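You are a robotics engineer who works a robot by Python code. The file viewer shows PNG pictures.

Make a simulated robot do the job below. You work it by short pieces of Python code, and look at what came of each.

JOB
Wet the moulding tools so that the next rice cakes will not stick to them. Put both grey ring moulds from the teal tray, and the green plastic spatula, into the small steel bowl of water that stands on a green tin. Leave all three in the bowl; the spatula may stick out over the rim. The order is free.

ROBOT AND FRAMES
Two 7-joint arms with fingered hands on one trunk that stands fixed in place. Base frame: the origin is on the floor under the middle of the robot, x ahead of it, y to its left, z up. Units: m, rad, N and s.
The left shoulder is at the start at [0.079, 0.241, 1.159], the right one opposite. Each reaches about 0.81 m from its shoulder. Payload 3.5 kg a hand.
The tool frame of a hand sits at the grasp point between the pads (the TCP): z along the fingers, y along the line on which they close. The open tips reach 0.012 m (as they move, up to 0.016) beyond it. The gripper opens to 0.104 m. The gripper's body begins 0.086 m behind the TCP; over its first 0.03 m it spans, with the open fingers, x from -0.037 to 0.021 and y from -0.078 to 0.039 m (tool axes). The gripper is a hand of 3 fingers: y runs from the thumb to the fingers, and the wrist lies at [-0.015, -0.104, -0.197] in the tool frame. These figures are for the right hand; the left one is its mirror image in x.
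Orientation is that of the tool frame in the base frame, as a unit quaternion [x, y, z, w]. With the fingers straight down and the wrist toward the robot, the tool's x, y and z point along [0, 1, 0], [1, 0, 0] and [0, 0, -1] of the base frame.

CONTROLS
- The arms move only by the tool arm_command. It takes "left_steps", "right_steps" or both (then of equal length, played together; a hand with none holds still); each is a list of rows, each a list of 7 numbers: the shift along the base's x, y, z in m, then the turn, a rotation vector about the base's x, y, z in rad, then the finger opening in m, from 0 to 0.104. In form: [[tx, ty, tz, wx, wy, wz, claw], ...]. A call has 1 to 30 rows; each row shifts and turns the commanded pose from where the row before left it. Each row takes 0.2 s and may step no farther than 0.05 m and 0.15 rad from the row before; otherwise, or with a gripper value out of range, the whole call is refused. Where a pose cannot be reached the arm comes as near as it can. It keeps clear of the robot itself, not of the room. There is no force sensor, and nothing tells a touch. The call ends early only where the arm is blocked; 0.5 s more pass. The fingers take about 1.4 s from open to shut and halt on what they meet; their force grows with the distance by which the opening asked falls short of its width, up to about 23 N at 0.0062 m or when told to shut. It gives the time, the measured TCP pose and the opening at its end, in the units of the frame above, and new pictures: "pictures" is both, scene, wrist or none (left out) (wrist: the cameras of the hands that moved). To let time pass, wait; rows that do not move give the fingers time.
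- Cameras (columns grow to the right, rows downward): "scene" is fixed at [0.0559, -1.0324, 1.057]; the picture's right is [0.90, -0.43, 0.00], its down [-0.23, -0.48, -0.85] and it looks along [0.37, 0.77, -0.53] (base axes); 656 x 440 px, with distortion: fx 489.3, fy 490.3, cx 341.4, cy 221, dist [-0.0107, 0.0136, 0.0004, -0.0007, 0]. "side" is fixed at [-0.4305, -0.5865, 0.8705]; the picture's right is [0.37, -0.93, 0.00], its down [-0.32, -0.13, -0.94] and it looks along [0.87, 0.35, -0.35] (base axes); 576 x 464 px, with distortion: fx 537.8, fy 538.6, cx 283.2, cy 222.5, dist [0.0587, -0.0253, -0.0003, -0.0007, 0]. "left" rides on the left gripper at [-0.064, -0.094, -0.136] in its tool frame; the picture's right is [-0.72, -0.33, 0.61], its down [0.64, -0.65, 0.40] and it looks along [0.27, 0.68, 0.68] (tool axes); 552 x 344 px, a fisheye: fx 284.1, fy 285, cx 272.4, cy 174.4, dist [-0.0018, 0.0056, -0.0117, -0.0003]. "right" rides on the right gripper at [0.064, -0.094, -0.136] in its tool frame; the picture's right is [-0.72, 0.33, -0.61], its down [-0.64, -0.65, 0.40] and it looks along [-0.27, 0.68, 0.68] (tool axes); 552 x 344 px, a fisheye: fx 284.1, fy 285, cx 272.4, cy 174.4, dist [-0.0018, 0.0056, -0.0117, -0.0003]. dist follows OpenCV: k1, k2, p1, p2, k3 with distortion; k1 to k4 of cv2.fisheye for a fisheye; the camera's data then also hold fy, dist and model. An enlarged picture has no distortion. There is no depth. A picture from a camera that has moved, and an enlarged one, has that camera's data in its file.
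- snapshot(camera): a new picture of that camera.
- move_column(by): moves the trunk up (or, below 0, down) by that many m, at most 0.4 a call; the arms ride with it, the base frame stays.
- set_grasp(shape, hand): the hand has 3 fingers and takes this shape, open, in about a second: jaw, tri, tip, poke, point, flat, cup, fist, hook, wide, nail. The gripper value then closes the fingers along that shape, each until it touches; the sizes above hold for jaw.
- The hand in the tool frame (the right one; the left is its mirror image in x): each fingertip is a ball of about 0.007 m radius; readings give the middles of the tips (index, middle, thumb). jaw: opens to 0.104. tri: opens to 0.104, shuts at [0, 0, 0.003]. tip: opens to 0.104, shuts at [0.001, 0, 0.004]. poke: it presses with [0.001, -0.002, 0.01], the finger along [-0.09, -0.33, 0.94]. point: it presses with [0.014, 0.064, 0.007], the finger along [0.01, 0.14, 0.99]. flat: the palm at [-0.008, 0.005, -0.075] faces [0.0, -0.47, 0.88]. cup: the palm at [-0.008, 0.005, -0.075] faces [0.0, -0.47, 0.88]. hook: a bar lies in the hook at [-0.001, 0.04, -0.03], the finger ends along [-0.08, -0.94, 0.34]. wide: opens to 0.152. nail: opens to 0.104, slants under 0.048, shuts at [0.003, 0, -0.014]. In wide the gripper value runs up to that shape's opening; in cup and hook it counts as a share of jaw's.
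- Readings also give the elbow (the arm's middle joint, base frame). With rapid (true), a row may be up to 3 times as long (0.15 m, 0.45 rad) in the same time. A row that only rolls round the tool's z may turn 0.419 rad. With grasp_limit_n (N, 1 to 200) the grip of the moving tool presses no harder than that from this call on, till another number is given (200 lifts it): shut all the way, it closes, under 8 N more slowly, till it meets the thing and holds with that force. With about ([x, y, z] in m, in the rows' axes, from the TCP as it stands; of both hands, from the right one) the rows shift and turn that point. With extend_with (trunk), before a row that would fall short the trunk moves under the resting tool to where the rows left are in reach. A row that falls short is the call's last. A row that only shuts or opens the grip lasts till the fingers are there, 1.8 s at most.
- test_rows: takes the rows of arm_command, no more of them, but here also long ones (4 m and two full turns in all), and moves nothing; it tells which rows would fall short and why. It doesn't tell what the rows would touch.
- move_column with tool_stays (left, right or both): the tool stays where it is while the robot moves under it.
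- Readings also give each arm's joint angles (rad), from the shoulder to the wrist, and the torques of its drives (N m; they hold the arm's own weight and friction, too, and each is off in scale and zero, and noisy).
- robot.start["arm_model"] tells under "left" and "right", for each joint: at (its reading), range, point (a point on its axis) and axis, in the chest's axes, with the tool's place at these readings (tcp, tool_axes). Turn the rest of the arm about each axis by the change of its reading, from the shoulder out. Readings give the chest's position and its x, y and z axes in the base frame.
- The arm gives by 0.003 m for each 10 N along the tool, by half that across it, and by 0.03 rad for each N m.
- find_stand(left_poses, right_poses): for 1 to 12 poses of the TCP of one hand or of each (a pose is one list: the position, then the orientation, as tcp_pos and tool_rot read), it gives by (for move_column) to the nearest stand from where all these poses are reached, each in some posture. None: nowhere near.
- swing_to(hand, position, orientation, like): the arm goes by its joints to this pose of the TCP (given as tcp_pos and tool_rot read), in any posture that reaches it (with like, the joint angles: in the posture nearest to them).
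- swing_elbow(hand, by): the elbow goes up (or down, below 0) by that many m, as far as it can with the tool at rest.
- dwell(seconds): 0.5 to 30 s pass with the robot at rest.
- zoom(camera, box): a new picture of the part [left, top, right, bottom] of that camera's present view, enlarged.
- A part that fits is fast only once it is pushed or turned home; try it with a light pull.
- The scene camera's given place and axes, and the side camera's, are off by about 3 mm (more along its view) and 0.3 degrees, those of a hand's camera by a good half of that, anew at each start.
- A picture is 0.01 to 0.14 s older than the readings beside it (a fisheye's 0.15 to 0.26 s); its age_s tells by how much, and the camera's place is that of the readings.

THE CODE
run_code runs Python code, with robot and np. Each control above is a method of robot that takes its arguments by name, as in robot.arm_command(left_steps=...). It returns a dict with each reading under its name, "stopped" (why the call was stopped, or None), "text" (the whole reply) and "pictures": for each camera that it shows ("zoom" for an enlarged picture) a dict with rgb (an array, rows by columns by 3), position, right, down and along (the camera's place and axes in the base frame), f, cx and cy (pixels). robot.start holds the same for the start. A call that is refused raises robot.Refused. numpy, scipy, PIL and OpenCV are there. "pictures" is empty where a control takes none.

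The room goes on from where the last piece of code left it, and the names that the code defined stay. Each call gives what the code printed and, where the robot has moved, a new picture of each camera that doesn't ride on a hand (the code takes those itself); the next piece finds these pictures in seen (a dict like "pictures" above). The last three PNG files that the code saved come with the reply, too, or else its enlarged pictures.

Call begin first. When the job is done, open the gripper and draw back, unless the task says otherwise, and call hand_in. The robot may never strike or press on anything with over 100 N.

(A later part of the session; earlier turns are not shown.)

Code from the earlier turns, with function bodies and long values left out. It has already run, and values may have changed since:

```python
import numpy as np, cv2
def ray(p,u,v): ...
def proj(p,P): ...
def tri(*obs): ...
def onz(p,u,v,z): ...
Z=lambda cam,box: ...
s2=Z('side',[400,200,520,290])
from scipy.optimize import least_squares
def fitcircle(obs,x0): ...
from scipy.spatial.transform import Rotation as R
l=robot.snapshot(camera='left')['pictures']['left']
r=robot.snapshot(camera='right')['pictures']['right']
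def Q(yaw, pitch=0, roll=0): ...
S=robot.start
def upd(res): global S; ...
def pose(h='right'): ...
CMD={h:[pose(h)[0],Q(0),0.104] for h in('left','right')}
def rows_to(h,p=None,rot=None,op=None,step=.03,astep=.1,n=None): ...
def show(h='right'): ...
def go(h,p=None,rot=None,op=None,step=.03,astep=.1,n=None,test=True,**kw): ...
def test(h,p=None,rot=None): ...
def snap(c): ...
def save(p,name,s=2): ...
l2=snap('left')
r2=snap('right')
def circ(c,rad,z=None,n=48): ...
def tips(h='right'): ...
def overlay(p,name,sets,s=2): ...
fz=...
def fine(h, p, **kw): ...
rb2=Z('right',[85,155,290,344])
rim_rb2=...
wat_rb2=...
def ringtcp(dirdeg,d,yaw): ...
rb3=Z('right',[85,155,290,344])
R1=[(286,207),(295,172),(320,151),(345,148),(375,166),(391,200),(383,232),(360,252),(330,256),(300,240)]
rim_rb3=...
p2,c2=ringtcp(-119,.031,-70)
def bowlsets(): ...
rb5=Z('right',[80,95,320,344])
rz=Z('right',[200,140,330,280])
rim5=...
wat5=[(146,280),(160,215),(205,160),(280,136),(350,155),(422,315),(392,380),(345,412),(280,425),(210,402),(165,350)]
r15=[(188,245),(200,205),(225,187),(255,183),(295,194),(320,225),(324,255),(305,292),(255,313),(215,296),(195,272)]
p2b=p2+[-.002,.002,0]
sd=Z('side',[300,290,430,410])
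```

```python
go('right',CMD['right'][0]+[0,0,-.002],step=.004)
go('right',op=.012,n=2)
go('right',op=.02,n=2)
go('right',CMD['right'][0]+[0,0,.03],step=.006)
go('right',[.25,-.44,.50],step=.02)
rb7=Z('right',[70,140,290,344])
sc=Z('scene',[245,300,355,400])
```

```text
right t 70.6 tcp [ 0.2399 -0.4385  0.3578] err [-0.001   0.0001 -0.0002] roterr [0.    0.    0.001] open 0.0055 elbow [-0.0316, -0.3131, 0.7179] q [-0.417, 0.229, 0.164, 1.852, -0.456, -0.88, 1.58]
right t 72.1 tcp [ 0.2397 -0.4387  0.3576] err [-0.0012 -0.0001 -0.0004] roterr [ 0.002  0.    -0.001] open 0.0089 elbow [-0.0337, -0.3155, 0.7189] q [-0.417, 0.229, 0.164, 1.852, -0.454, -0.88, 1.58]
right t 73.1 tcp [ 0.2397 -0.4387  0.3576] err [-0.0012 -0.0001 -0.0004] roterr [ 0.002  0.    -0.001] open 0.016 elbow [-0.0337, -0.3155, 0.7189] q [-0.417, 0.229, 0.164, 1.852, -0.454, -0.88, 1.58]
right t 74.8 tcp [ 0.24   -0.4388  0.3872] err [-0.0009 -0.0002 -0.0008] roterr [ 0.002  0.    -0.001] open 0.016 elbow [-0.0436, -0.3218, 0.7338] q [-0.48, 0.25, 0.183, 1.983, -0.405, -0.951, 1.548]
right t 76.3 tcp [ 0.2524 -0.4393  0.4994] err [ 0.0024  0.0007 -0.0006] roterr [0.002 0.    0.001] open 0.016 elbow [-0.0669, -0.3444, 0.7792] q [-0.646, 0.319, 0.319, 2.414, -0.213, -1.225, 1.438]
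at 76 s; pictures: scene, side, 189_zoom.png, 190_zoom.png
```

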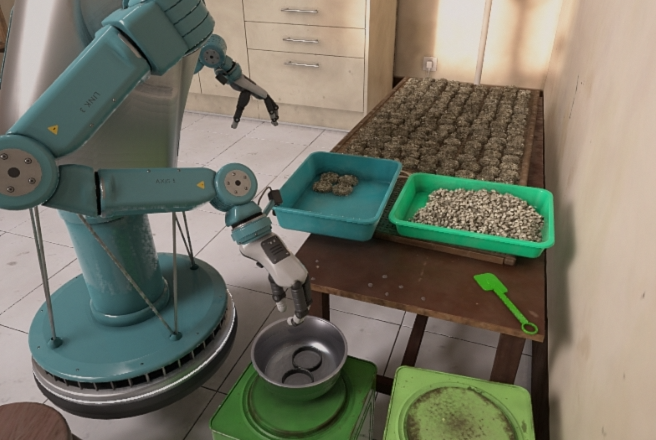

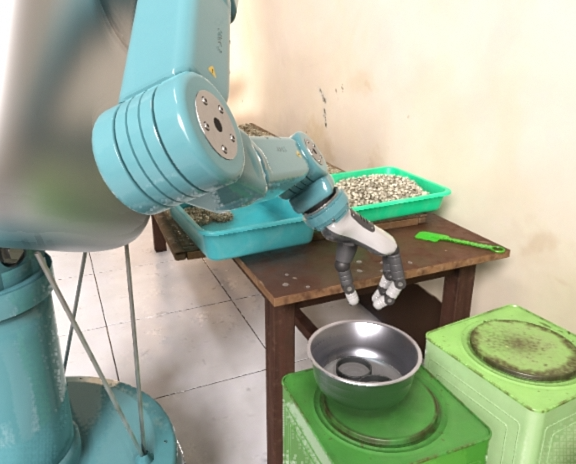

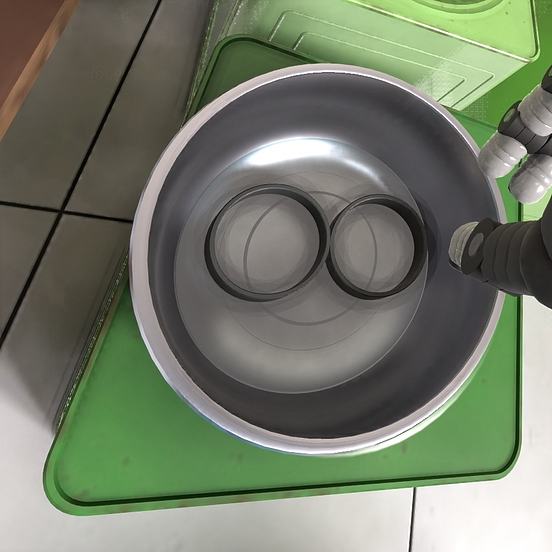

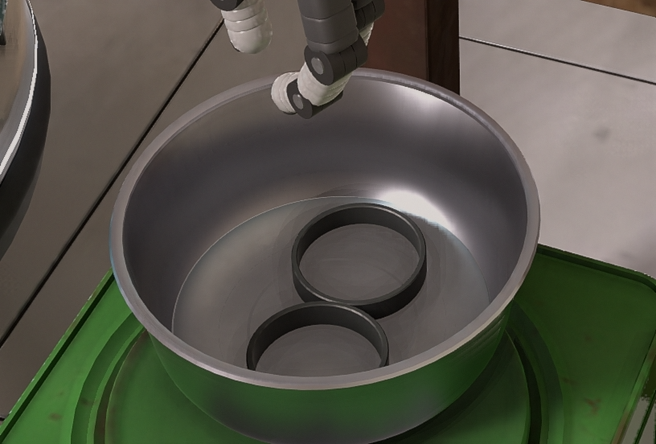

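```python
p0=robot.start['pictures']
print('wall marks',tri((p0['side'],323,95),(l,403/2,41/2),(l2,403/2,41/2)) if False else tri((p0['side'],323,95),(l,403/2,41/2)), tri((p0['side'],325,118),(l,440/2,60/2)))
print('tray corner',tri((r,594/2,260/2),(r2,665/2,208/2),(p0['scene'],553,245)))
print('skirting foot',[onz(r2,u/2,v/2,0) for u,v in[(485,440),(490,470)]], [onz(p0['scene'],u,v,0) for u,v in[(533,350),(531,400)]])
print('table corner',tri((r,148/2,466/2),(r2,150/2,415/2),(p0['side'],274,298)))
for y,pt,ro in [(0,0,0),(-5,0,0),(-10,0,0),(-5,5,0),(-5,0,-10)]:
    print(y,pt,ro)
    print(robot.test_rows(right_steps=[list(np.array([.55,-.5,.58])-CMD['right'][0])+list((Q(y,pt,ro)*CMD['right'][1].inv()).as_rotvec())+[.02],[.07,-.035,-.135,0,0,0,.02]])['text'])
```

```text
wall marks (array([ 1.3658, -0.0158,  0.6386]), [0.0011, 0.0011]) (array([ 1.3255, -0.0376,  0.5681]), [0.0014, 0.0014])
tray corner (array([ 0.7607, -0.5078,  0.5179]), [0.0013, 0.0014, 0.0006])
skirting foot [array([ 0.7262, -0.6373,  0.    ]), array([ 0.6841, -0.6704,  0.    ])] [array([ 0.9839, -0.371 ,  0.    ]), array([ 0.854 , -0.4986,  0.    ])]
table corner (array([ 0.2823, -0.2849,  0.455 ]), [0.0017, 0.0008, 0.0011])
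0 0 0
every row is in reach
right fingertips at the last pose, as now bent (base frame): [[0.637, -0.529, 0.44], [0.637, -0.546, 0.44], [0.602, -0.535, 0.441]]
-5 0 0
every row is in reach
right fingertips at the last pose, as now bent (base frame): [[0.638, -0.531, 0.44], [0.636, -0.548, 0.44], [0.602, -0.533, 0.441]]
-10 0 0
every row is in reach
right fingertips at the last pose, as now bent (base frame): [[0.638, -0.532, 0.44], [0.635, -0.549, 0.44], [0.602, -0.532, 0.441]]
-5 5 0
every row is in reach
right fingertips at the last pose, as now bent (base frame): [[0.638, -0.531, 0.442], [0.636, -0.548, 0.442], [0.603, -0.534, 0.44]]
-5 0 -10
every row is in reach
right fingertips at the last pose, as now bent (base frame): [[0.638, -0.531, 0.44], [0.636, -0.548, 0.442], [0.602, -0.534, 0.442]]
at 76 s; pictures: scene, side
```

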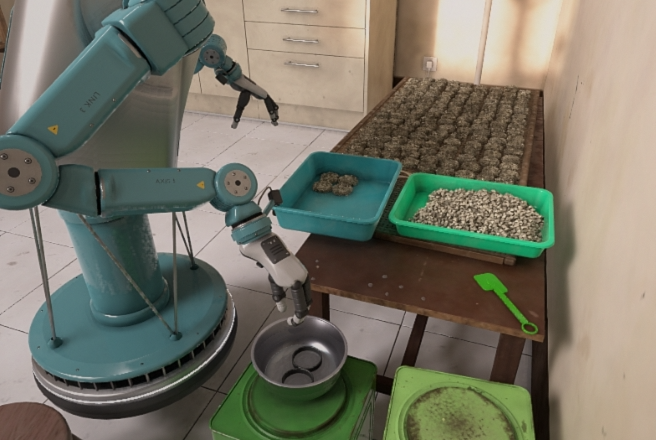

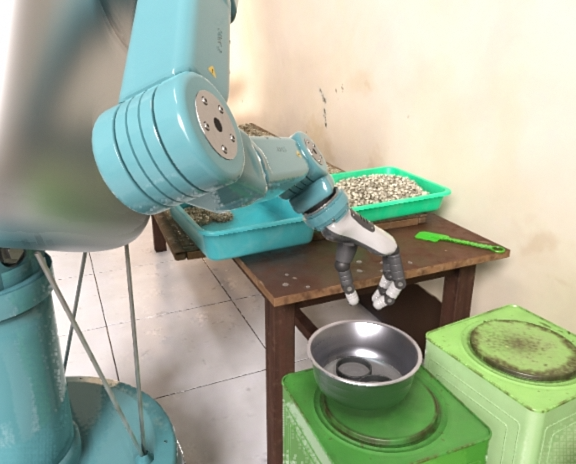

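```python
go('right',[.30,-.47,.54],Q(-40))
go('right',[.45,-.52,.58],Q(-8))
res=upd(robot.set_grasp(shape='nail',hand='right'));print(res['right_fingertips'],res['right_opening'])
CMD['right'][2]=.104
res=go('right',[.60,-.56,.57],Q(-5),op=.04)
print(res['right_fingertips'])
r8=snap('right');overlay(r8,'r',[(tips(),(255,255,0))])
```

```text
right t 77.9 tcp [ 0.2999 -0.4707  0.5399] err [-0.0001 -0.0007 -0.0001] roterr [-0.005  0.002 -0.002] open 0.016 elbow [-0.0439, -0.4435, 0.8543] q [-0.878, 0.677, 0.569, 2.395, 0.122, -0.883, 1.225]
right t 79.6 tcp [ 0.4493 -0.5188  0.5792] err [-0.0007  0.0012 -0.0008] roterr [-0.003  0.003 -0.005] open 0.016 elbow [0.0831, -0.5289, 0.888] q [-0.812, 1.187, 0.799, 1.993, 0.941, -0.602, 0.49]
[[0.0001, 0.0577, 0.0032], [-0.0092, -0.0029, -0.0444], [-0.0001, -0.0582, 0.0027]] 0.096
right t 82.2 tcp [ 0.5995 -0.5588  0.5713] err [-0.0005  0.0012  0.0013] roterr [ 0.002  0.004 -0.005] open 0.0368 elbow [0.2735, -0.5264, 0.9338] q [-0.901, 1.847, 0.649, 1.36, 1.731, -0.269, 0.119]
[[0.0023, 0.0242, -0.0141], [-0.0084, -0.0044, -0.0487], [0.0009, -0.0252, -0.0157]]
at 82 s; pictures: scene, side, r.png
```

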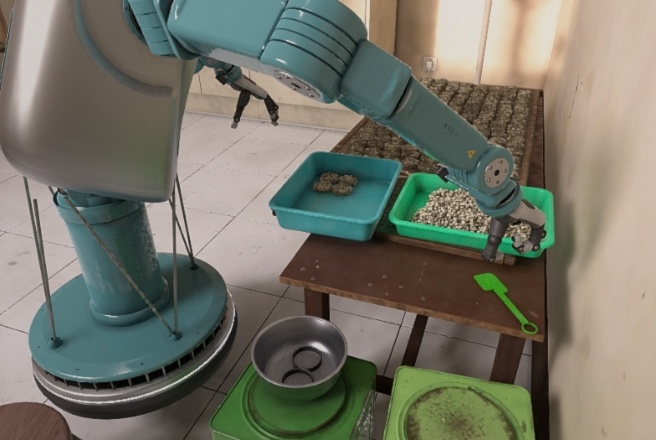

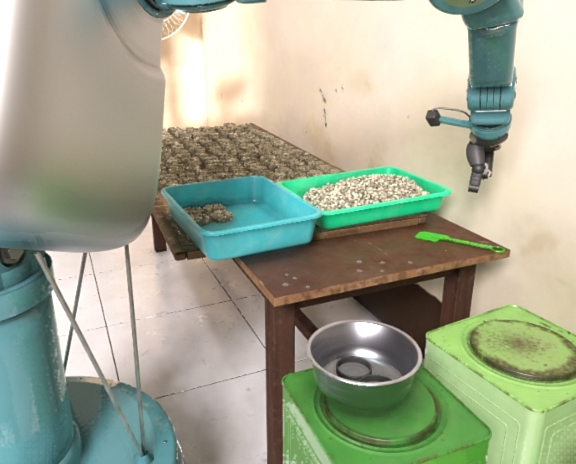

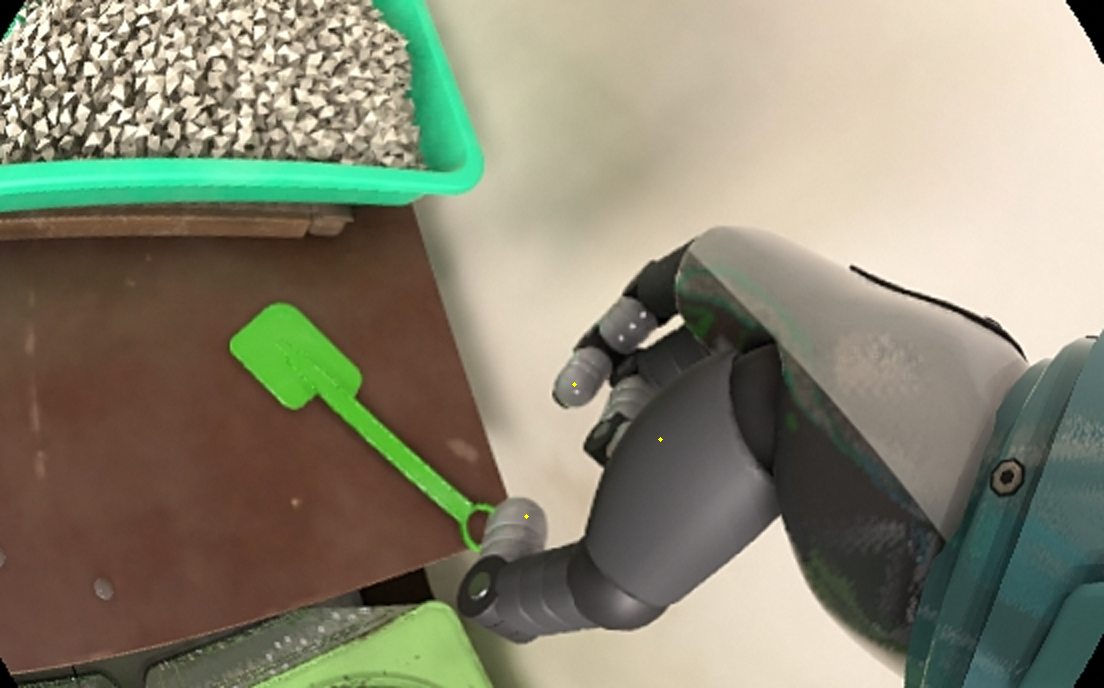

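```python
sp1=Z('right',[105,140,265,290])
go('right',[.59,-.59,.52],Q(-5))
r9=snap('right')
sp2=Z('right',[125,100,305,280])
```

```text
right t 83.4 tcp [ 0.5892 -0.5905  0.5186] err [-0.0008 -0.0005 -0.0014] roterr [ 0.002  0.004 -0.005] open 0.0404 elbow [0.297, -0.5101, 0.9075] q [-1.176, 1.948, 0.689, 1.121, 2.798, -0.173, -0.873]
at 83 s; pictures: scene, side, 204_zoom.png, 207_zoom.png
```

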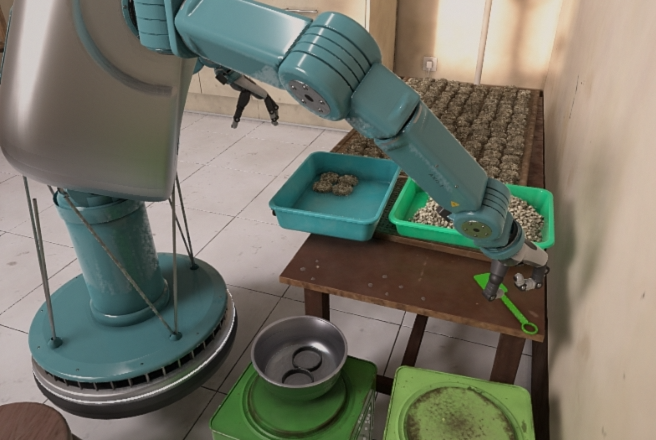

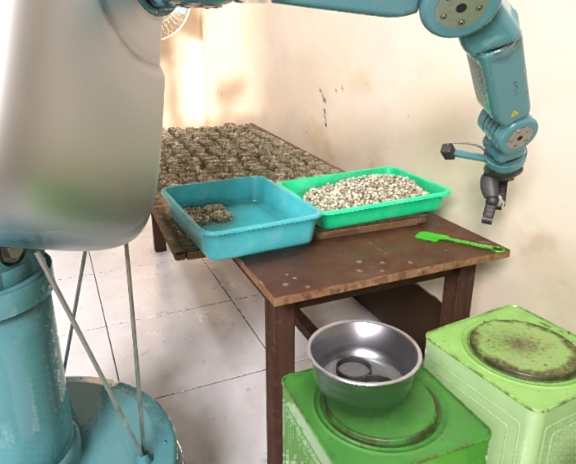

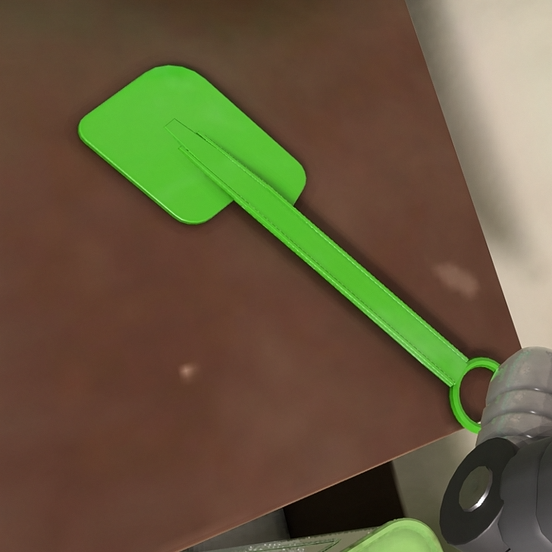

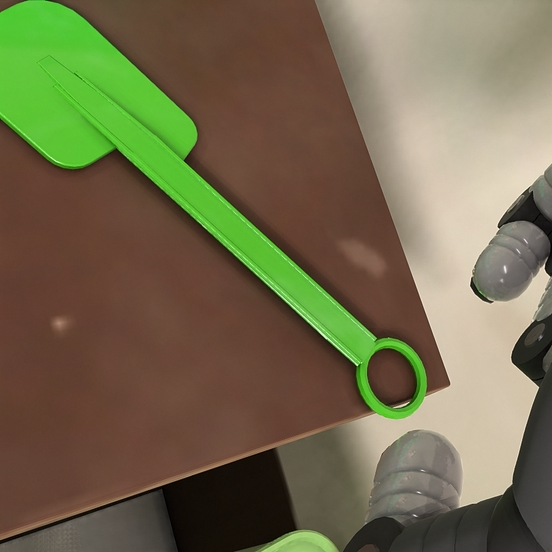

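```python
print('spot',tri((sp1,187,372),(sp2,60,324)),tri((sp1,187,372),(sp2,60,324),(s2,221,258)))
print('rib tip',tri((sp1,171,123),(sp2,44,61)))
print('handle end L',tri((sp1,451,385),(sp2,359,365)),'R',tri((sp1,469,360),(sp2,376,339)), tri((sp1,460,372),(sp2,368,352),(s2,438,239)))
print('neck L',tri((sp1,236,199),(sp2,118,147)),'R',tri((sp1,294,205),(sp2,185,161)))
for z in (.455,.459):
    print(z)
    for nm,pts in [('Ledge',[(118,147),(200,222),(280,295),(359,365)]),('Redge',[(185,161),(250,221),(320,286),(376,339)]),('ring',[(392,377),(412,412)]),('corner',[(450,385)])]:
        print(nm,[onz(sp2,u,v,z)[:2] for u,v in pts])
    print('blade',[onz(sp1,u,v,z)[:2] for u,v in[(80,128),(150,68),(190,222),(305,180),(112,98)]])
# kinematic model
AM=robot.start['arm_model']['right']
def fk(q,chest=None,all_=False):
    cp,ca=chest or (np.array(S['chest position']),np.array(S['chest axes']).T)
    Rm=np.eye(3);t=np.zeros(3);pts=[]
    for i in range(7):
        a=np.array(AM['axis'][i]);p=np.array(AM['point'][i]);pts.append(cp+ca@(Rm@p+t))
        Ri=R.from_rotvec(a/np.linalg.norm(a)*(q[i]-AM['at'][i])).as_matrix()
        t=t+Rm@(p-Ri@p);Rm=Rm@Ri
    P=cp+ca@(Rm@AM['tcp']+t);Ro=ca@Rm@np.array(AM['tool_axes']).T
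    return (P,Ro,pts) if all_ else (P,Ro)
print(fk(S['right_joint angles']),pose()[0],pose()[1].as_matrix().round(3))
```

```text
spot (array([ 0.5911, -0.5212,  0.4326]), [0.0004, 0.0004]) (array([ 0.5837, -0.5204,  0.4547]), [0.0022, 0.0017, 0.0016])
rib tip (array([ 0.6571, -0.4712,  0.4383]), [0.0006, 0.0006])
handle end L (array([ 0.6329, -0.609 ,  0.4293]), [0.0006, 0.0006]) R (array([ 0.6431, -0.6098,  0.4339]), [0.0002, 0.0002]) (array([ 0.6246, -0.5995,  0.4582]), [0.0027, 0.0022, 0.0028])
neck L (array([ 0.6465, -0.5031,  0.4379]), [0.0003, 0.0003]) R (array([ 0.6575, -0.5213,  0.4364]), [0.0, 0.0])
0.455
Ledge [array([ 0.6348, -0.5041]), array([ 0.6292, -0.5347]), array([ 0.6235, -0.5664]), array([ 0.6182, -0.5993])]
Redge [array([ 0.6442, -0.521 ]), array([ 0.6397, -0.547 ]), array([ 0.6344, -0.5764]), array([ 0.6297, -0.6013])]
ring [array([ 0.6211, -0.6115]), array([ 0.6144, -0.6225])]
corner [array([ 0.6309, -0.633 ])]
blade [array([ 0.6311, -0.4541]), array([ 0.6611, -0.457 ]), array([ 0.6236, -0.4951]), array([ 0.6577, -0.5175]), array([ 0.6449, -0.4549])]
0.459
Ledge [array([ 0.6321, -0.5044]), array([ 0.6267, -0.5344]), array([ 0.6211, -0.5654]), array([ 0.6159, -0.5976])]
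Redge [array([ 0.6414, -0.521 ]), array([ 0.6369, -0.5464]), array([ 0.6317, -0.5753]), array([ 0.6271, -0.5996])]
ring [array([ 0.6187, -0.6096]), array([ 0.6122, -0.6204])]
corner [array([ 0.6283, -0.6307])]
blade [array([ 0.6292, -0.4547]), array([ 0.6587, -0.4575]), array([ 0.6218, -0.495 ]), array([ 0.6553, -0.517 ]), array([ 0.6428, -0.4554])]
(array([ 0.58941991, -0.59039739,  0.51902234]), array([[ 9.11032062e-02,  9.95895577e-01, -3.81309868e-03],
       [ 9.95842259e-01, -9.10714961e-02,  2.30948037e-04],
       [-9.54864921e-05, -3.81796760e-03, -1.00005119e+00]])) [ 0.5892 -0.5905  0.5186] [[ 0.092  0.996 -0.004]
 [ 0.996 -0.092  0.002]
 [ 0.001 -0.004 -1.   ]]
at 83 s; pictures: none, as the robot has not moved
```

```python
RG=np.array(AM['range'])
def ik(p,rot,q0,fix=None,chest=None):
    M=rot.as_matrix()
    def res(q):
        P,Ro=fk(q,chest);r=list((P-p)*10)+list(R.from_matrix(Ro@M.T).as_rotvec())
        if fix: r.append(q[fix[0]]-fix[1])
        return r+list(1e-3*(q-q0))
    q0=np.clip(q0,RG[:,0]+1e-3,RG[:,1]-1e-3)
    s=least_squares(res,q0,bounds=(RG[:,0],RG[:,1]));return s.x,np.linalg.norm(s.fun[:7 if fix else 6])
for pz in(.449,.52):
  print(pz)
  for q3 in (-1.2,-.8,-.4,0,.4,.7):
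    q,e=ik(np.array([.632,-.535,pz]),Q(-10),np.array([.3,.8,q3,1.1,.7,-.5,0]),fix=(2,q3))
    print(q3,q.round(2),round(e,4),fk(q,all_=True)[2][3].round(3))
```

```text
0.449
-1.2 [ 1.14  1.   -1.2   0.94  1.3  -0.36  0.18] 0.0 [ 0.298 -0.48   0.8  ]
-0.8 [ 0.96  0.93 -0.8   0.94  1.15 -0.48  0.07] 0.0 [ 0.285 -0.471  0.775]
-0.4 [ 0.83  0.81 -0.4   0.94  0.98 -0.62 -0.08] 0.0 [ 0.277 -0.452  0.746]
0 [ 0.78  0.64 -0.    0.94  0.77 -0.77 -0.27] 0.0 [ 0.28  -0.421  0.717]
0.4 [ 0.83  0.44  0.4   0.94  0.51 -0.9  -0.51] 0.0 [ 0.298 -0.379  0.698]
0.7 [ 0.92  0.3   0.7   0.94  0.3  -0.97 -0.7 ] 0.0 [ 0.321 -0.348  0.695]
0.52
-1.2 [ 1.21  1.17 -1.2   1.22  1.17 -0.5   0.38] 0.0 [ 0.277 -0.509  0.842]
-0.8 [ 0.97  1.11 -0.8   1.22  1.08 -0.62  0.27] 0.0 [ 0.266 -0.502  0.814]
-0.4 [ 0.79  0.98 -0.4   1.22  0.96 -0.76  0.13] 0.0 [ 0.257 -0.485  0.777]
0 [ 0.72  0.75 -0.    1.22  0.76 -0.95 -0.08] 0.0 [ 0.26  -0.448  0.733]
0.4 [ 0.79  0.47  0.4   1.22  0.49 -1.13 -0.37] 0.0 [ 0.287 -0.389  0.698]
0.7 [ 0.92  0.28  0.7   1.22  0.25 -1.22 -0.62] 0.0 [ 0.322 -0.342  0.693]
at 83 s; pictures: none, as the robot has not moved
```

```python
go('right',[.56,-.55,.60],Q(-10))
go('right',[.44,-.47,.65],Q(-10))
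q,e=ik(np.array([.46,-.47,.65]),Q(-10),np.array([.3,.8,-.3,1.9,.7,-1,0]),fix=(2,-.2));print(q.round(2),e,fk(q,all_=True)[2][3])
```

```text
right t 84.7 tcp [ 0.5609 -0.5498  0.5998] err [ 0.0009  0.0002 -0.0002] roterr [ 0.001 -0.002 -0.004] open 0.0404 elbow [0.2953, -0.5044, 1.0184] q [-0.344, 2.103, -0.225, 1.628, 2.621, 0.082, -0.379]
right t 86.4 tcp [ 0.4393 -0.4723  0.6497] err [-0.0007 -0.0023 -0.0003] roterr [ 0.001 -0.002 -0.004] open 0.0404 elbow [0.264, -0.4634, 1.1188] q [0.061, 2.377, -0.77, 2.285, 2.505, 0.475, -0.236]
[ 0.12  2.15 -0.39  2.23  0.77 -0.64  1.51] 0.334393867372307 [ 0.24475885 -0.49864505  1.07455727]
at 86 s; pictures: scene, side
```

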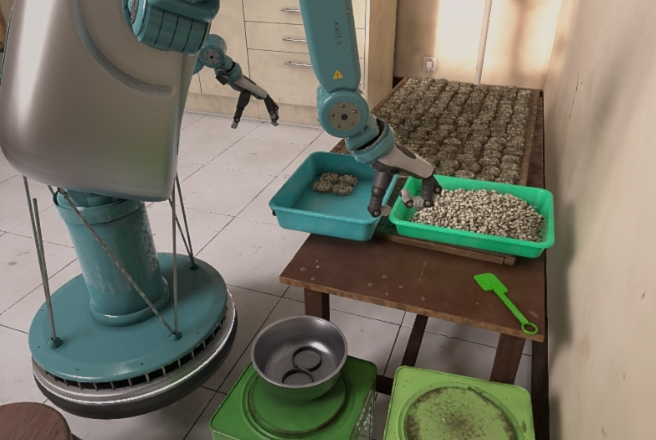

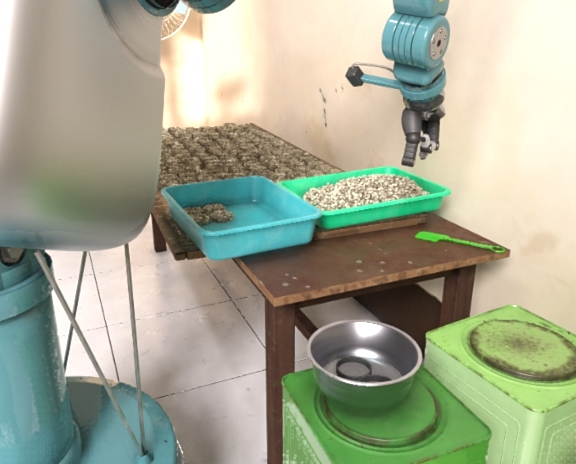

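```python
qn=np.array(S['right_joint angles'])
for q3 in (-.6,-.3,0,.2,.4):
    q,e=ik(np.array([.47,-.48,.64]),Q(-10),np.array([.2,.9,q3,2.1,.7,-1.2,.5]),fix=(2,q3))
    path=np.array([fk(qn+(q-qn)*t)[0] for t in np.linspace(0,1,9)])
    print(q3,q.round(2),round(e,4),fk(q,all_=True)[2][3].round(3),'path min',path.min(0).round(2),'max',path.max(0).round(2),'wall',(path[:,0]-path[:,1]).max().round(2))
```

```text
-0.6 [-0.01  2.34 -0.63  2.18 -0.46 -0.39  2.78] 0.0426 [ 0.277 -0.469  1.103] path min [ 0.38 -0.48  0.62] max [ 0.47 -0.41  0.65] wall 0.95
-0.3 [ 0.07  2.2  -0.46  2.17  0.56 -0.46  1.71] 0.2516 [ 0.254 -0.493  1.08 ] path min [ 0.41 -0.48  0.62] max [ 0.48 -0.4   0.65] wall 0.95
0 [ 0.14  1.57  0.    2.09  0.96 -1.21  0.88] 0.3865 [ 0.198 -0.542  0.926] path min [ 0.42 -0.47  0.61] max [ 0.48 -0.35  0.65] wall 0.96
0.2 [ 0.09  1.04  0.37  2.15  0.76 -1.47  0.5 ] 0.3113 [ 0.147 -0.506  0.79 ] path min [ 0.43 -0.47  0.62] max [ 0.49 -0.3   0.65] wall 0.95
0.4 [ 0.04  0.88  0.53  2.18  0.77 -1.43  0.34] 0.1861 [ 0.124 -0.483  0.758] path min [ 0.44 -0.48  0.62] max [ 0.5  -0.27  0.65] wall 0.95
at 86 s; pictures: none, as the robot has not moved
```

```python
for tgt in ([.47,-.48,.64],[.56,-.48,.62]):
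  for q2 in (.6,.8,1.0,1.2):
    q,e=ik(np.array(tgt),Q(-10),np.array([.2,q2,.4,1.9,.7,-1.2,.3]),fix=(1,q2))
    F=[fk(qn+(q-qn)*t,all_=True) for t in np.linspace(0,1,11)]
    path=np.array([f[0] for f in F])
    print(tgt,q.round(2),round(e,4),fk(q,all_=True)[2][3].round(3),'path min',path.min(0).round(2),'max',path.max(0).round(2),'wall',(path[:,0]-path[:,1]).max().round(2))
```

```text
[0.47, -0.48, 0.64] [ 0.16  0.6   0.68  2.18  0.77 -1.52  0.04] 0.0 [ 0.127 -0.426  0.698] path min [ 0.44 -0.48  0.63] max [ 0.53 -0.26  0.67] wall 0.95
[0.47, -0.48, 0.64] [-0.04  0.8   0.66  2.18  0.86 -1.32  0.23] 0.0 [ 0.099 -0.469  0.748] path min [ 0.44 -0.48  0.62] max [ 0.51 -0.26  0.65] wall 0.95
[0.47, -0.48, 0.64] [-0.3   1.    0.7   2.18  0.92 -1.11  0.41] 0.0 [ 0.087 -0.505  0.81 ] path min [ 0.44 -0.48  0.62] max [ 0.49 -0.26  0.65] wall 0.95
[0.47, -0.48, 0.64] [-0.77  1.2   0.95  2.18  0.93 -0.86  0.63] 0.0 [ 0.094 -0.53   0.887] path min [ 0.44 -0.48  0.61] max [ 0.48 -0.25  0.65] wall 0.95
[0.56, -0.48, 0.62] [ 0.49  0.6   0.41  1.89  0.61 -1.47  0.01] 0.0 [ 0.21  -0.42   0.693] path min [ 0.44 -0.48  0.62] max [ 0.59 -0.31  0.66] wall 1.04
[0.56, -0.48, 0.62] [ 0.39  0.8   0.3   1.89  0.73 -1.33  0.19] 0.0 [ 0.189 -0.463  0.729] path min [ 0.44 -0.48  0.62] max [ 0.57 -0.32  0.65] wall 1.04
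[0.56, -0.48, 0.62] [ 0.31  1.    0.2   1.89  0.82 -1.17  0.36] 0.0 [ 0.179 -0.498  0.774] path min [ 0.44 -0.48  0.62] max [ 0.56 -0.34  0.65] wall 1.04
[0.56, -0.48, 0.62] [ 0.25  1.2   0.09  1.89  0.89 -1.01  0.52] 0.0 [ 0.179 -0.523  0.824] path min [ 0.44 -0.48  0.62] max [ 0.56 -0.35  0.65] wall 1.04
at 86 s; pictures: none, as the robot has not moved
```

```python
res=upd(robot.swing_to(hand='right',position=[.56,-.48,.63],orientation=list(Q(-10).as_quat()),like=[0.39,0.8,0.3,1.89,0.73,-1.33,0.19]))
CMD['right'][0]=np.array([.56,-.48,.63]);CMD['right'][1]=Q(-10);show()
test('right',[.631,-.535,.50])
```

```text
right t 89.6 tcp [ 0.5591 -0.4805  0.6299] err [-0.0009 -0.0005 -0.0001] roterr [0.003 0.003 0.   ] open 0.0405 elbow [0.1906, -0.4671, 0.739] q [0.401, 0.827, 0.302, 1.897, 0.75, -1.342, 0.211]
every row is in reach
right fingertips at the last pose, as now bent (base frame): [[0.658, -0.538, 0.514], [0.625, -0.543, 0.547], [0.604, -0.528, 0.515]]
at 90 s; pictures: scene, side
```

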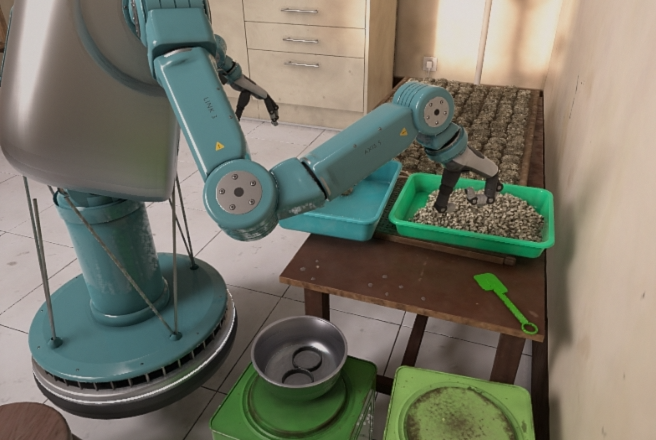

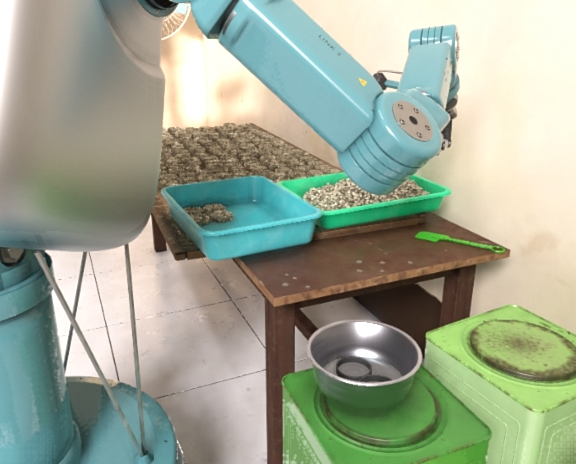

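```python
gS=np.array([.6325,-.534,.455])
go('right',[.615,-.545,.57],op=.027)
go('right',[gS[0],gS[1],.50],step=.015)
res=fine('right',[gS[0],gS[1],.475])
print(res['right_fingertips'],tips())
sp3=Z('right',[190,130,340,280]); sd=Z('side',[420,190,510,262]); sc=Z('scene',[465,255,555,340])
```

```text
right t 90.9 tcp [ 0.6161 -0.5455  0.5692] err [ 0.0011 -0.0005 -0.0008] roterr [0.002 0.004 0.003] open 0.0274 elbow [0.2476, -0.4615, 0.7391] q [0.668, 0.81, 0.12, 1.368, 0.792, -1.103, -0.068]
right t 92.4 tcp [ 0.6323 -0.5352  0.5003] err [-0.0002 -0.0012  0.0003] roterr [0.    0.003 0.003] open 0.027 elbow [0.2687, -0.4352, 0.7199] q [0.737, 0.7, 0.035, 1.152, 0.738, -0.925, -0.148]
right t 93.1 tcp [ 0.6326 -0.5342  0.476 ] err [-0.0001 -0.0014  0.0013] roterr [0.    0.003 0.003] open 0.027 elbow [0.2702, -0.4271, 0.7196] q [0.757, 0.668, 0.017, 1.056, 0.747, -0.852, -0.204]
[[0.0015, 0.0209, -0.0136], [-0.0085, -0.0044, -0.0465], [0.0023, -0.0207, -0.0153]] [[ 0.65348798 -0.53628861  0.48954068]
 [ 0.62694627 -0.54183662  0.52251427]
 [ 0.61263842 -0.52840813  0.49135772]]
at 93 s; pictures: scene, side, 218_zoom.png, 219_zoom.png, 220_zoom.png
```

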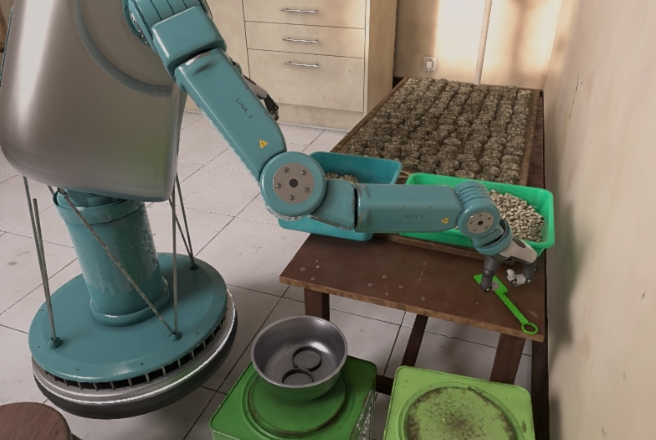

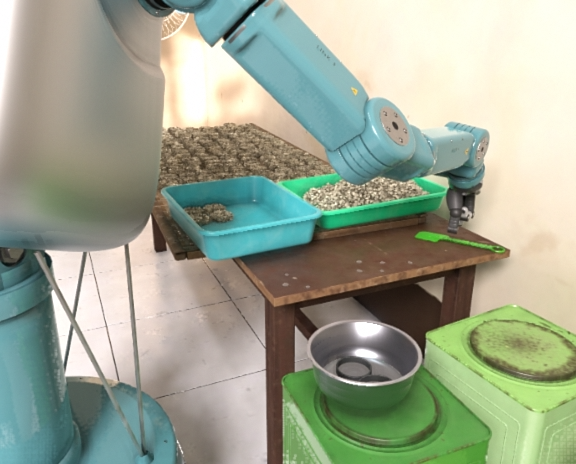

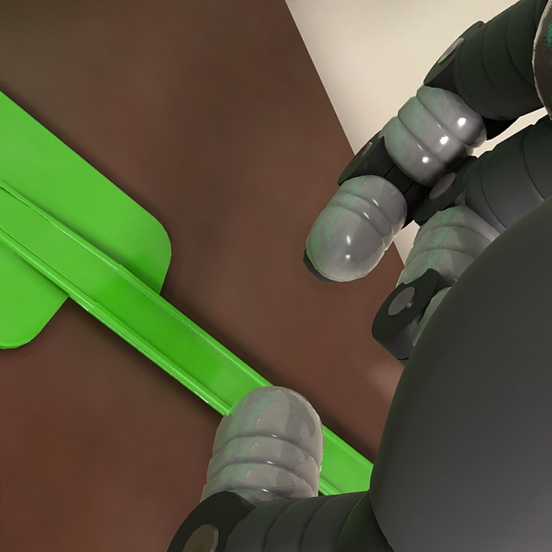

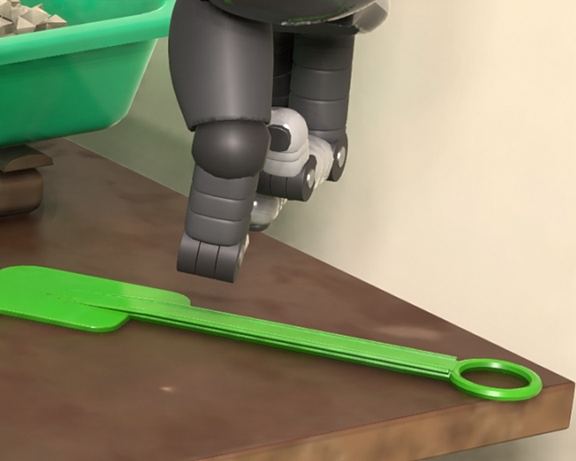

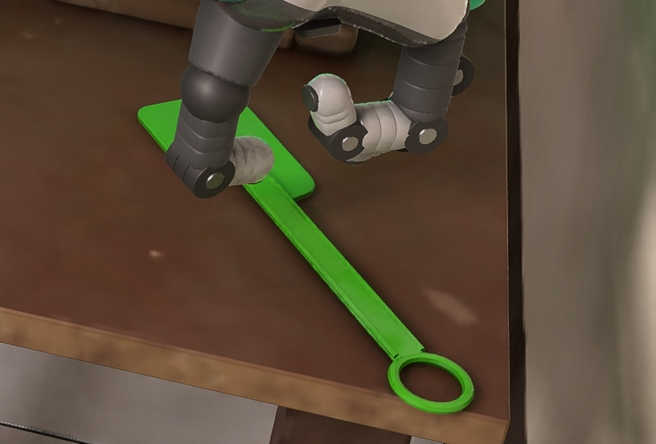

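```python
T=tips()
print('pred sp3',proj(sp3,T).round(0),'sd',proj(sd,T).round(0),'sc',proj(sc,T).round(0))
def shifted(p,du,dv): 
    q=dict(p);q['cx']=p['cx']+du;q['cy']=p['cy']+dv;return q
e=np.array([254,160])-proj(sc,T)[2];sc_=shifted(sc,*e);print(e)
e=np.array([259,208])-proj(sd,T)[0];sd_=shifted(sd,*e);print(e)
print('neckL',tri((sp3,69,295),(sc_,245,188),(sd_,130,317)),tri((sp3,69,295),(sd_,130,317)),tri((sp3,69,295),(sc_,245,188)))
print('neckR',tri((sp3,160,293),(sc_,296,201),(sd_,190,304)),tri((sp3,160,293),(sc_,296,201)))
for z in(.455,.459):
    print(z,'L',[onz(sp3,u,v,z)[:2] for u,v in[(69,295),(150,359),(222,415)]],'R',[onz(sp3,u,v,z)[:2] for u,v in[(160,293),(220,343),(272,385),(372,464)]])
    print('  sc',[onz(sc_,u,v,z)[:2] for u,v in[(270,193),(340,275),(408,353)]],'sd',[onz(sd_,u,v,z)[:2] for u,v in[(200,316),(453,365)]])
```

```text
pred sp3 [[349. 236.]
 [492. 322.]
 [272. 421.]] sd [[249. 214.]
 [272. 144.]
 [211. 249.]] sc [[369. 132.]
 [339.  87.]
 [264. 147.]]
[-9.66623164 12.67381061]
[10.19937795 -6.28985399]
neckL (array([ 0.6368, -0.5033,  0.4525]), [0.001, 0.0015, 0.0017]) (array([ 0.6345, -0.5024,  0.4546]), [0.0002, 0.0002]) (array([ 0.6373, -0.5039,  0.4511]), [0.0008, 0.0008])
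neckR (array([ 0.6454, -0.5198,  0.4557]), [0.0017, 0.0016, 0.0017]) (array([ 0.6461, -0.5201,  0.4537]), [0.0011, 0.0011])
0.455 L [array([ 0.6343, -0.5024]), array([ 0.6308, -0.5216]), array([ 0.6276, -0.5395])] R [array([ 0.6441, -0.5191]), array([ 0.641 , -0.5347]), array([ 0.6385, -0.5487]), array([ 0.6337, -0.5772])]
  sc [array([ 0.6408, -0.5134]), array([ 0.6327, -0.5586]), array([ 0.626 , -0.5985])] sd [array([ 0.6423, -0.5229]), array([ 0.6298, -0.5992])]
0.459 L [array([ 0.6322, -0.5012]), array([ 0.6287, -0.5199]), array([ 0.6256, -0.5373])] R [array([ 0.6417, -0.5174]), array([ 0.6387, -0.5327]), array([ 0.6362, -0.5463]), array([ 0.6316, -0.5741])]
  sc [array([ 0.6369, -0.5168]), array([ 0.6289, -0.5617]), array([ 0.6222, -0.6014])] sd [array([ 0.632 , -0.5235]), array([ 0.6196, -0.5991])]
at 93 s; pictures: none, as the robot has not moved
```

```python
go('right',CMD['right'][0]+[.0005,0,-.019],step=.005);print(S['right_fingertips'],S['right_joint torques'])
for i in range(3):
    go('right',CMD['right'][0]+[0,0,-.0025],n=2);print(S['right_fingertips'],S['right_joint torques'],tips()[[0,2],2])
sp3=Z('right',[210,150,340,280]); sd=Z('side',[420,200,510,272]); sc=Z('scene',[465,255,555,340])
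```

```text
right t 94.3 tcp [ 0.6329 -0.5334  0.4545] err [-0.0003 -0.0006 -0.0012] roterr [0.    0.003 0.003] open 0.027 elbow [0.2786, -0.4243, 0.7174] q [0.777, 0.644, 0.007, 0.974, 0.759, -0.794, -0.253]
[[0.0015, 0.0209, -0.0136], [-0.0085, -0.0044, -0.0465], [0.0023, -0.0207, -0.0153]] [5.79, 11.56, 2.43, 6.05, 0.06, 0.44, 0.09]
right t 95.0 tcp [ 0.632  -0.534   0.4524] err [-0.0012 -0.0012 -0.0008] roterr [0.    0.003 0.003] open 0.027 elbow [0.2802, -0.4201, 0.7144] q [0.777, 0.641, 0.005, 0.967, 0.761, -0.789, -0.258]
[[0.0015, 0.0209, -0.0136], [-0.0085, -0.0044, -0.0465], [0.0023, -0.0207, -0.0153]] [6.48, 11.05, 2.29, 5.42, 0.15, 0.49, 0.02] [0.46594068 0.46775772]
right t 95.7 tcp [ 0.6328 -0.533   0.4498] err [-0.0004 -0.0002 -0.0009] roterr [0.    0.003 0.003] open 0.027 elbow [0.2768, -0.4187, 0.7171] q [0.78, 0.637, 0.003, 0.956, 0.761, -0.782, -0.262]
[[0.0015, 0.0209, -0.0136], [-0.0085, -0.0044, -0.0465], [0.0023, -0.0207, -0.0153]] [6.43, 11.96, 2.42, 5.48, 0.17, 0.46, 0.04] [0.46334068 0.46515772]
right t 96.2 tcp [ 0.6328 -0.5337  0.4483] err [-0.0004 -0.0009  0.0001] roterr [0.    0.003 0.   ] open 0.027 elbow [0.278, -0.4185, 0.7182] q [0.785, 0.635, 0.002, 0.942, 0.764, -0.773, -0.272]
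[[0.0015, 0.0209, -0.0136], [-0.0085, -0.0044, -0.0465], [0.0023, -0.0207, -0.0153]] [6.43, 10.94, 2.28, 5.64, 0.14, 0.47, 0.04] [0.46184069 0.46365769]
at 96 s; pictures: scene, side, 226_zoom.png, 227_zoom.png, 228_zoom.png
```

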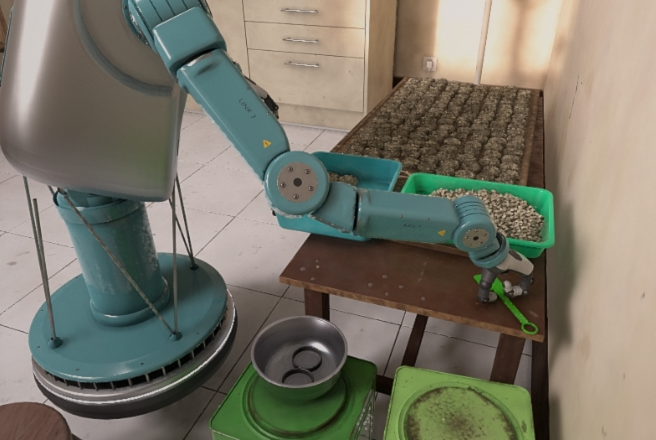

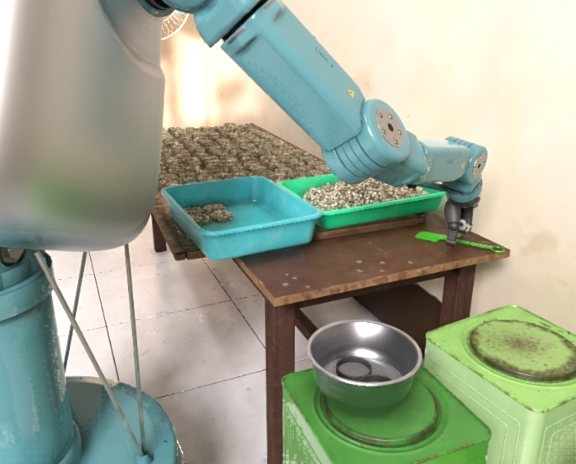

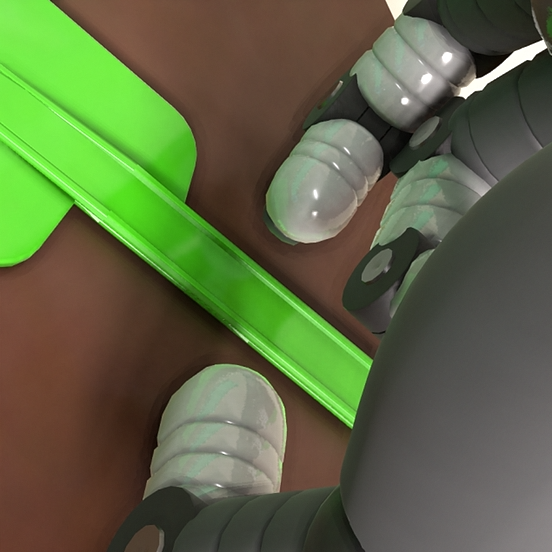

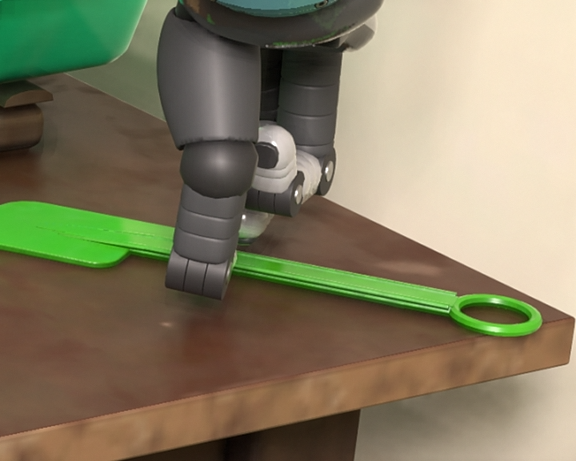

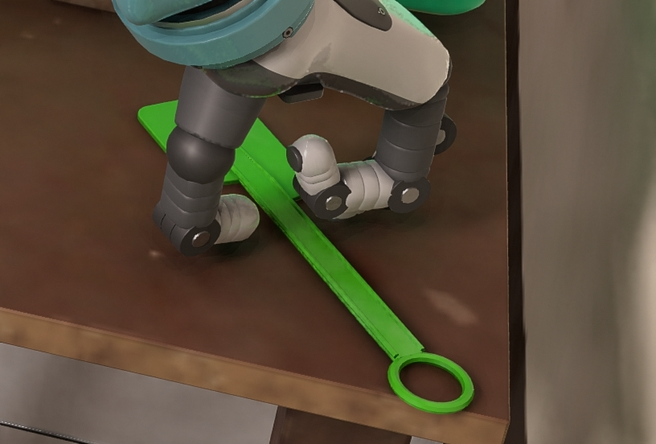

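```python
f0=np.array(S['right_fingertips'])
for i in range(5):
    go('right',CMD['right'][0]+[0,0,-.0015],n=2);f=np.array(S['right_fingertips']);tq=S['right_joint torques'];print(f.tolist(),tq,tips()[[0,2],2])
    if np.abs(f-f0).max()>.0007 or tq[1]<9.8 or tq[0]<4.9: break
sp3=Z('right',[210,150,340,280]); sc=Z('scene',[465,255,555,340])
```

```text
right t 96.9 tcp [ 0.6322 -0.533   0.446 ] err [-0.001  -0.0002 -0.0007] roterr [0.    0.003 0.003] open 0.027 elbow [0.2831, -0.4189, 0.7155] q [0.789, 0.632, 0.0, 0.932, 0.766, -0.768, -0.279]
[[0.0015, 0.0209, -0.0136], [-0.0085, -0.0044, -0.0465], [0.0023, -0.0207, -0.0153]] [6.37, 10.93, 2.36, 5.53, 0.15, 0.46, 0.03] [0.45954068 0.46135772]
right t 97.7 tcp [ 0.6323 -0.5338  0.4447] err [-0.0009 -0.001  -0.0005] roterr [0.    0.003 0.003] open 0.027 elbow [0.2794, -0.4186, 0.7185] q [0.792, 0.63, 0.0, 0.92, 0.77, -0.761, -0.286]
[[0.0015, 0.0209, -0.0136], [-0.0085, -0.0044, -0.0465], [0.0023, -0.0207, -0.0153]] [6.42, 10.87, 2.29, 5.61, 0.14, 0.47, 0.02] [0.45824068 0.46005772]
right t 98.4 tcp [ 0.6332 -0.5338  0.4442] err [ 0.     -0.001   0.0005] roterr [0.002 0.001 0.003] open 0.027 elbow [0.2831, -0.4185, 0.7187] q [0.794, 0.628, -0.002, 0.913, 0.771, -0.756, -0.291]
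[[0.0015, 0.0209, -0.0136], [-0.0085, -0.0044, -0.0465], [0.0023, -0.0207, -0.0153]] [6.03, 10.49, 1.97, 4.9, 0.13, 0.37, 0.01] [0.45776993 0.4595346 ]
right t 99.0 tcp [ 0.6324 -0.534   0.4423] err [-0.0008 -0.0012  0.0001] roterr [-0.    -0.003  0.003] open 0.0277 elbow [0.2839, -0.4172, 0.7149] q [0.798, 0.627, -0.002, 0.906, 0.773, -0.752, -0.297]
[[0.0015, 0.0209, -0.0136], [-0.0085, -0.0044, -0.0465], [0.0023, -0.0207, -0.0153]] [5.61, 10.21, 1.64, 4.38, 0.02, 0.28, -0.01] [0.45595921 0.45754216]
right t 99.5 tcp [ 0.6325 -0.534   0.4422] err [-0.0007 -0.0012  0.0015] roterr [-0.    -0.003  0.003] open 0.0277 elbow [0.2817, -0.4164, 0.7174] q [0.796, 0.627, -0.002, 0.908, 0.773, -0.749, -0.295]
[[0.0015, 0.0209, -0.0136], [-0.0085, -0.0044, -0.0465], [0.0023, -0.0207, -0.0153]] [4.82, 9.52, 1.67, 4.53, 0.04, 0.1, 0.04] [0.45585921 0.45744216]
at 100 s; pictures: scene, side, 235_zoom.png, 236_zoom.png
```

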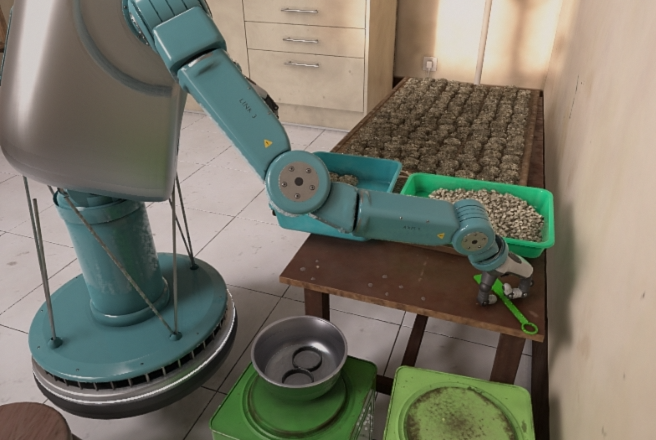

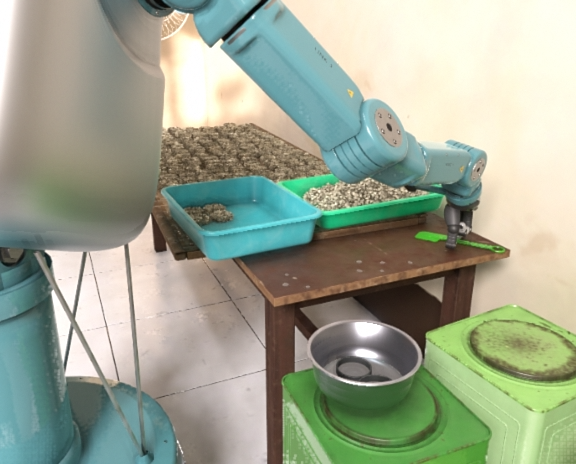

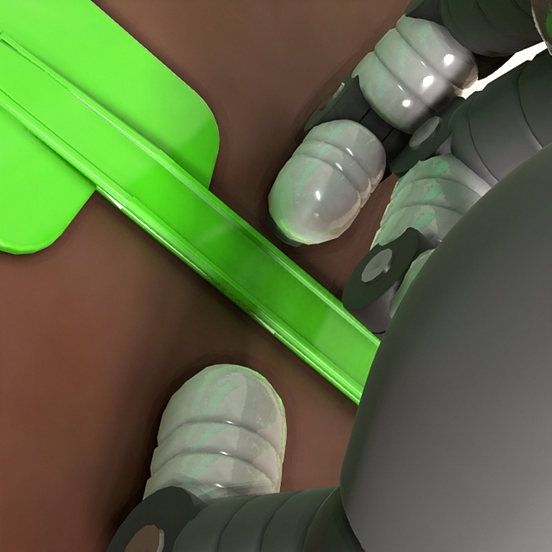

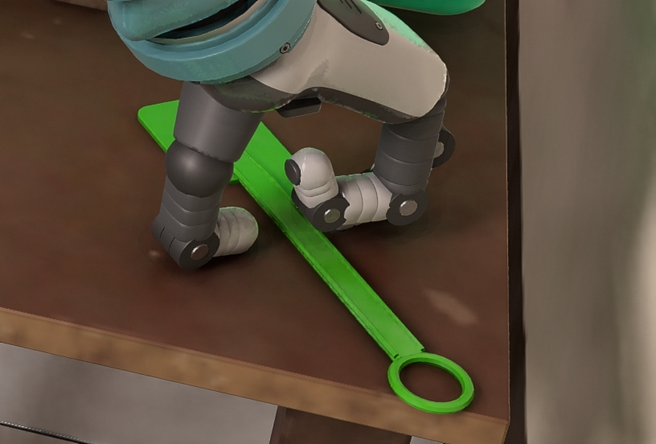

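```python
go('right',CMD['right'][0]+[.002,0,.001],n=2)
res=go('right',op=0,n=1,grasp_limit_n=5)
res=go('right',n=3)
print(S['right_fingertips'],S['right_joint torques'])
sp3=Z('right',[210,150,340,280]); sc=Z('scene',[465,255,555,340])
```

```text
right t 100.4 tcp [ 0.6354 -0.5328  0.4438] err [0.0002 0.     0.0021] roterr [-0.    -0.003  0.   ] open 0.026 elbow [0.2846, -0.4155, 0.7145] q [0.805, 0.625, -0.003, 0.901, 0.771, -0.749, -0.297]
right t 101.5 tcp [ 0.6364 -0.5331  0.4431] err [ 0.0012 -0.0003  0.0014] roterr [-0.    -0.003  0.   ] open 0.0091 elbow [0.2861, -0.4182, 0.714] q [0.806, 0.623, -0.005, 0.899, 0.771, -0.749, -0.297]
right t 102.5 tcp [ 0.6361 -0.5334  0.4431] err [ 0.0009 -0.0006  0.0014] roterr [-0.    -0.003  0.   ] open 0.0068 elbow [0.2852, -0.4212, 0.7176] q [0.806, 0.623, -0.005, 0.897, 0.771, -0.75, -0.297]
[[0.004, 0.0081, -0.0141], [-0.0088, -0.0037, -0.0556], [0.003, -0.0134, -0.0156]] [5.0, 9.72, 1.49, 4.47, 0.06, 0.06, 0.02]
at 103 s; pictures: scene, side, 241_zoom.png, 242_zoom.png
```

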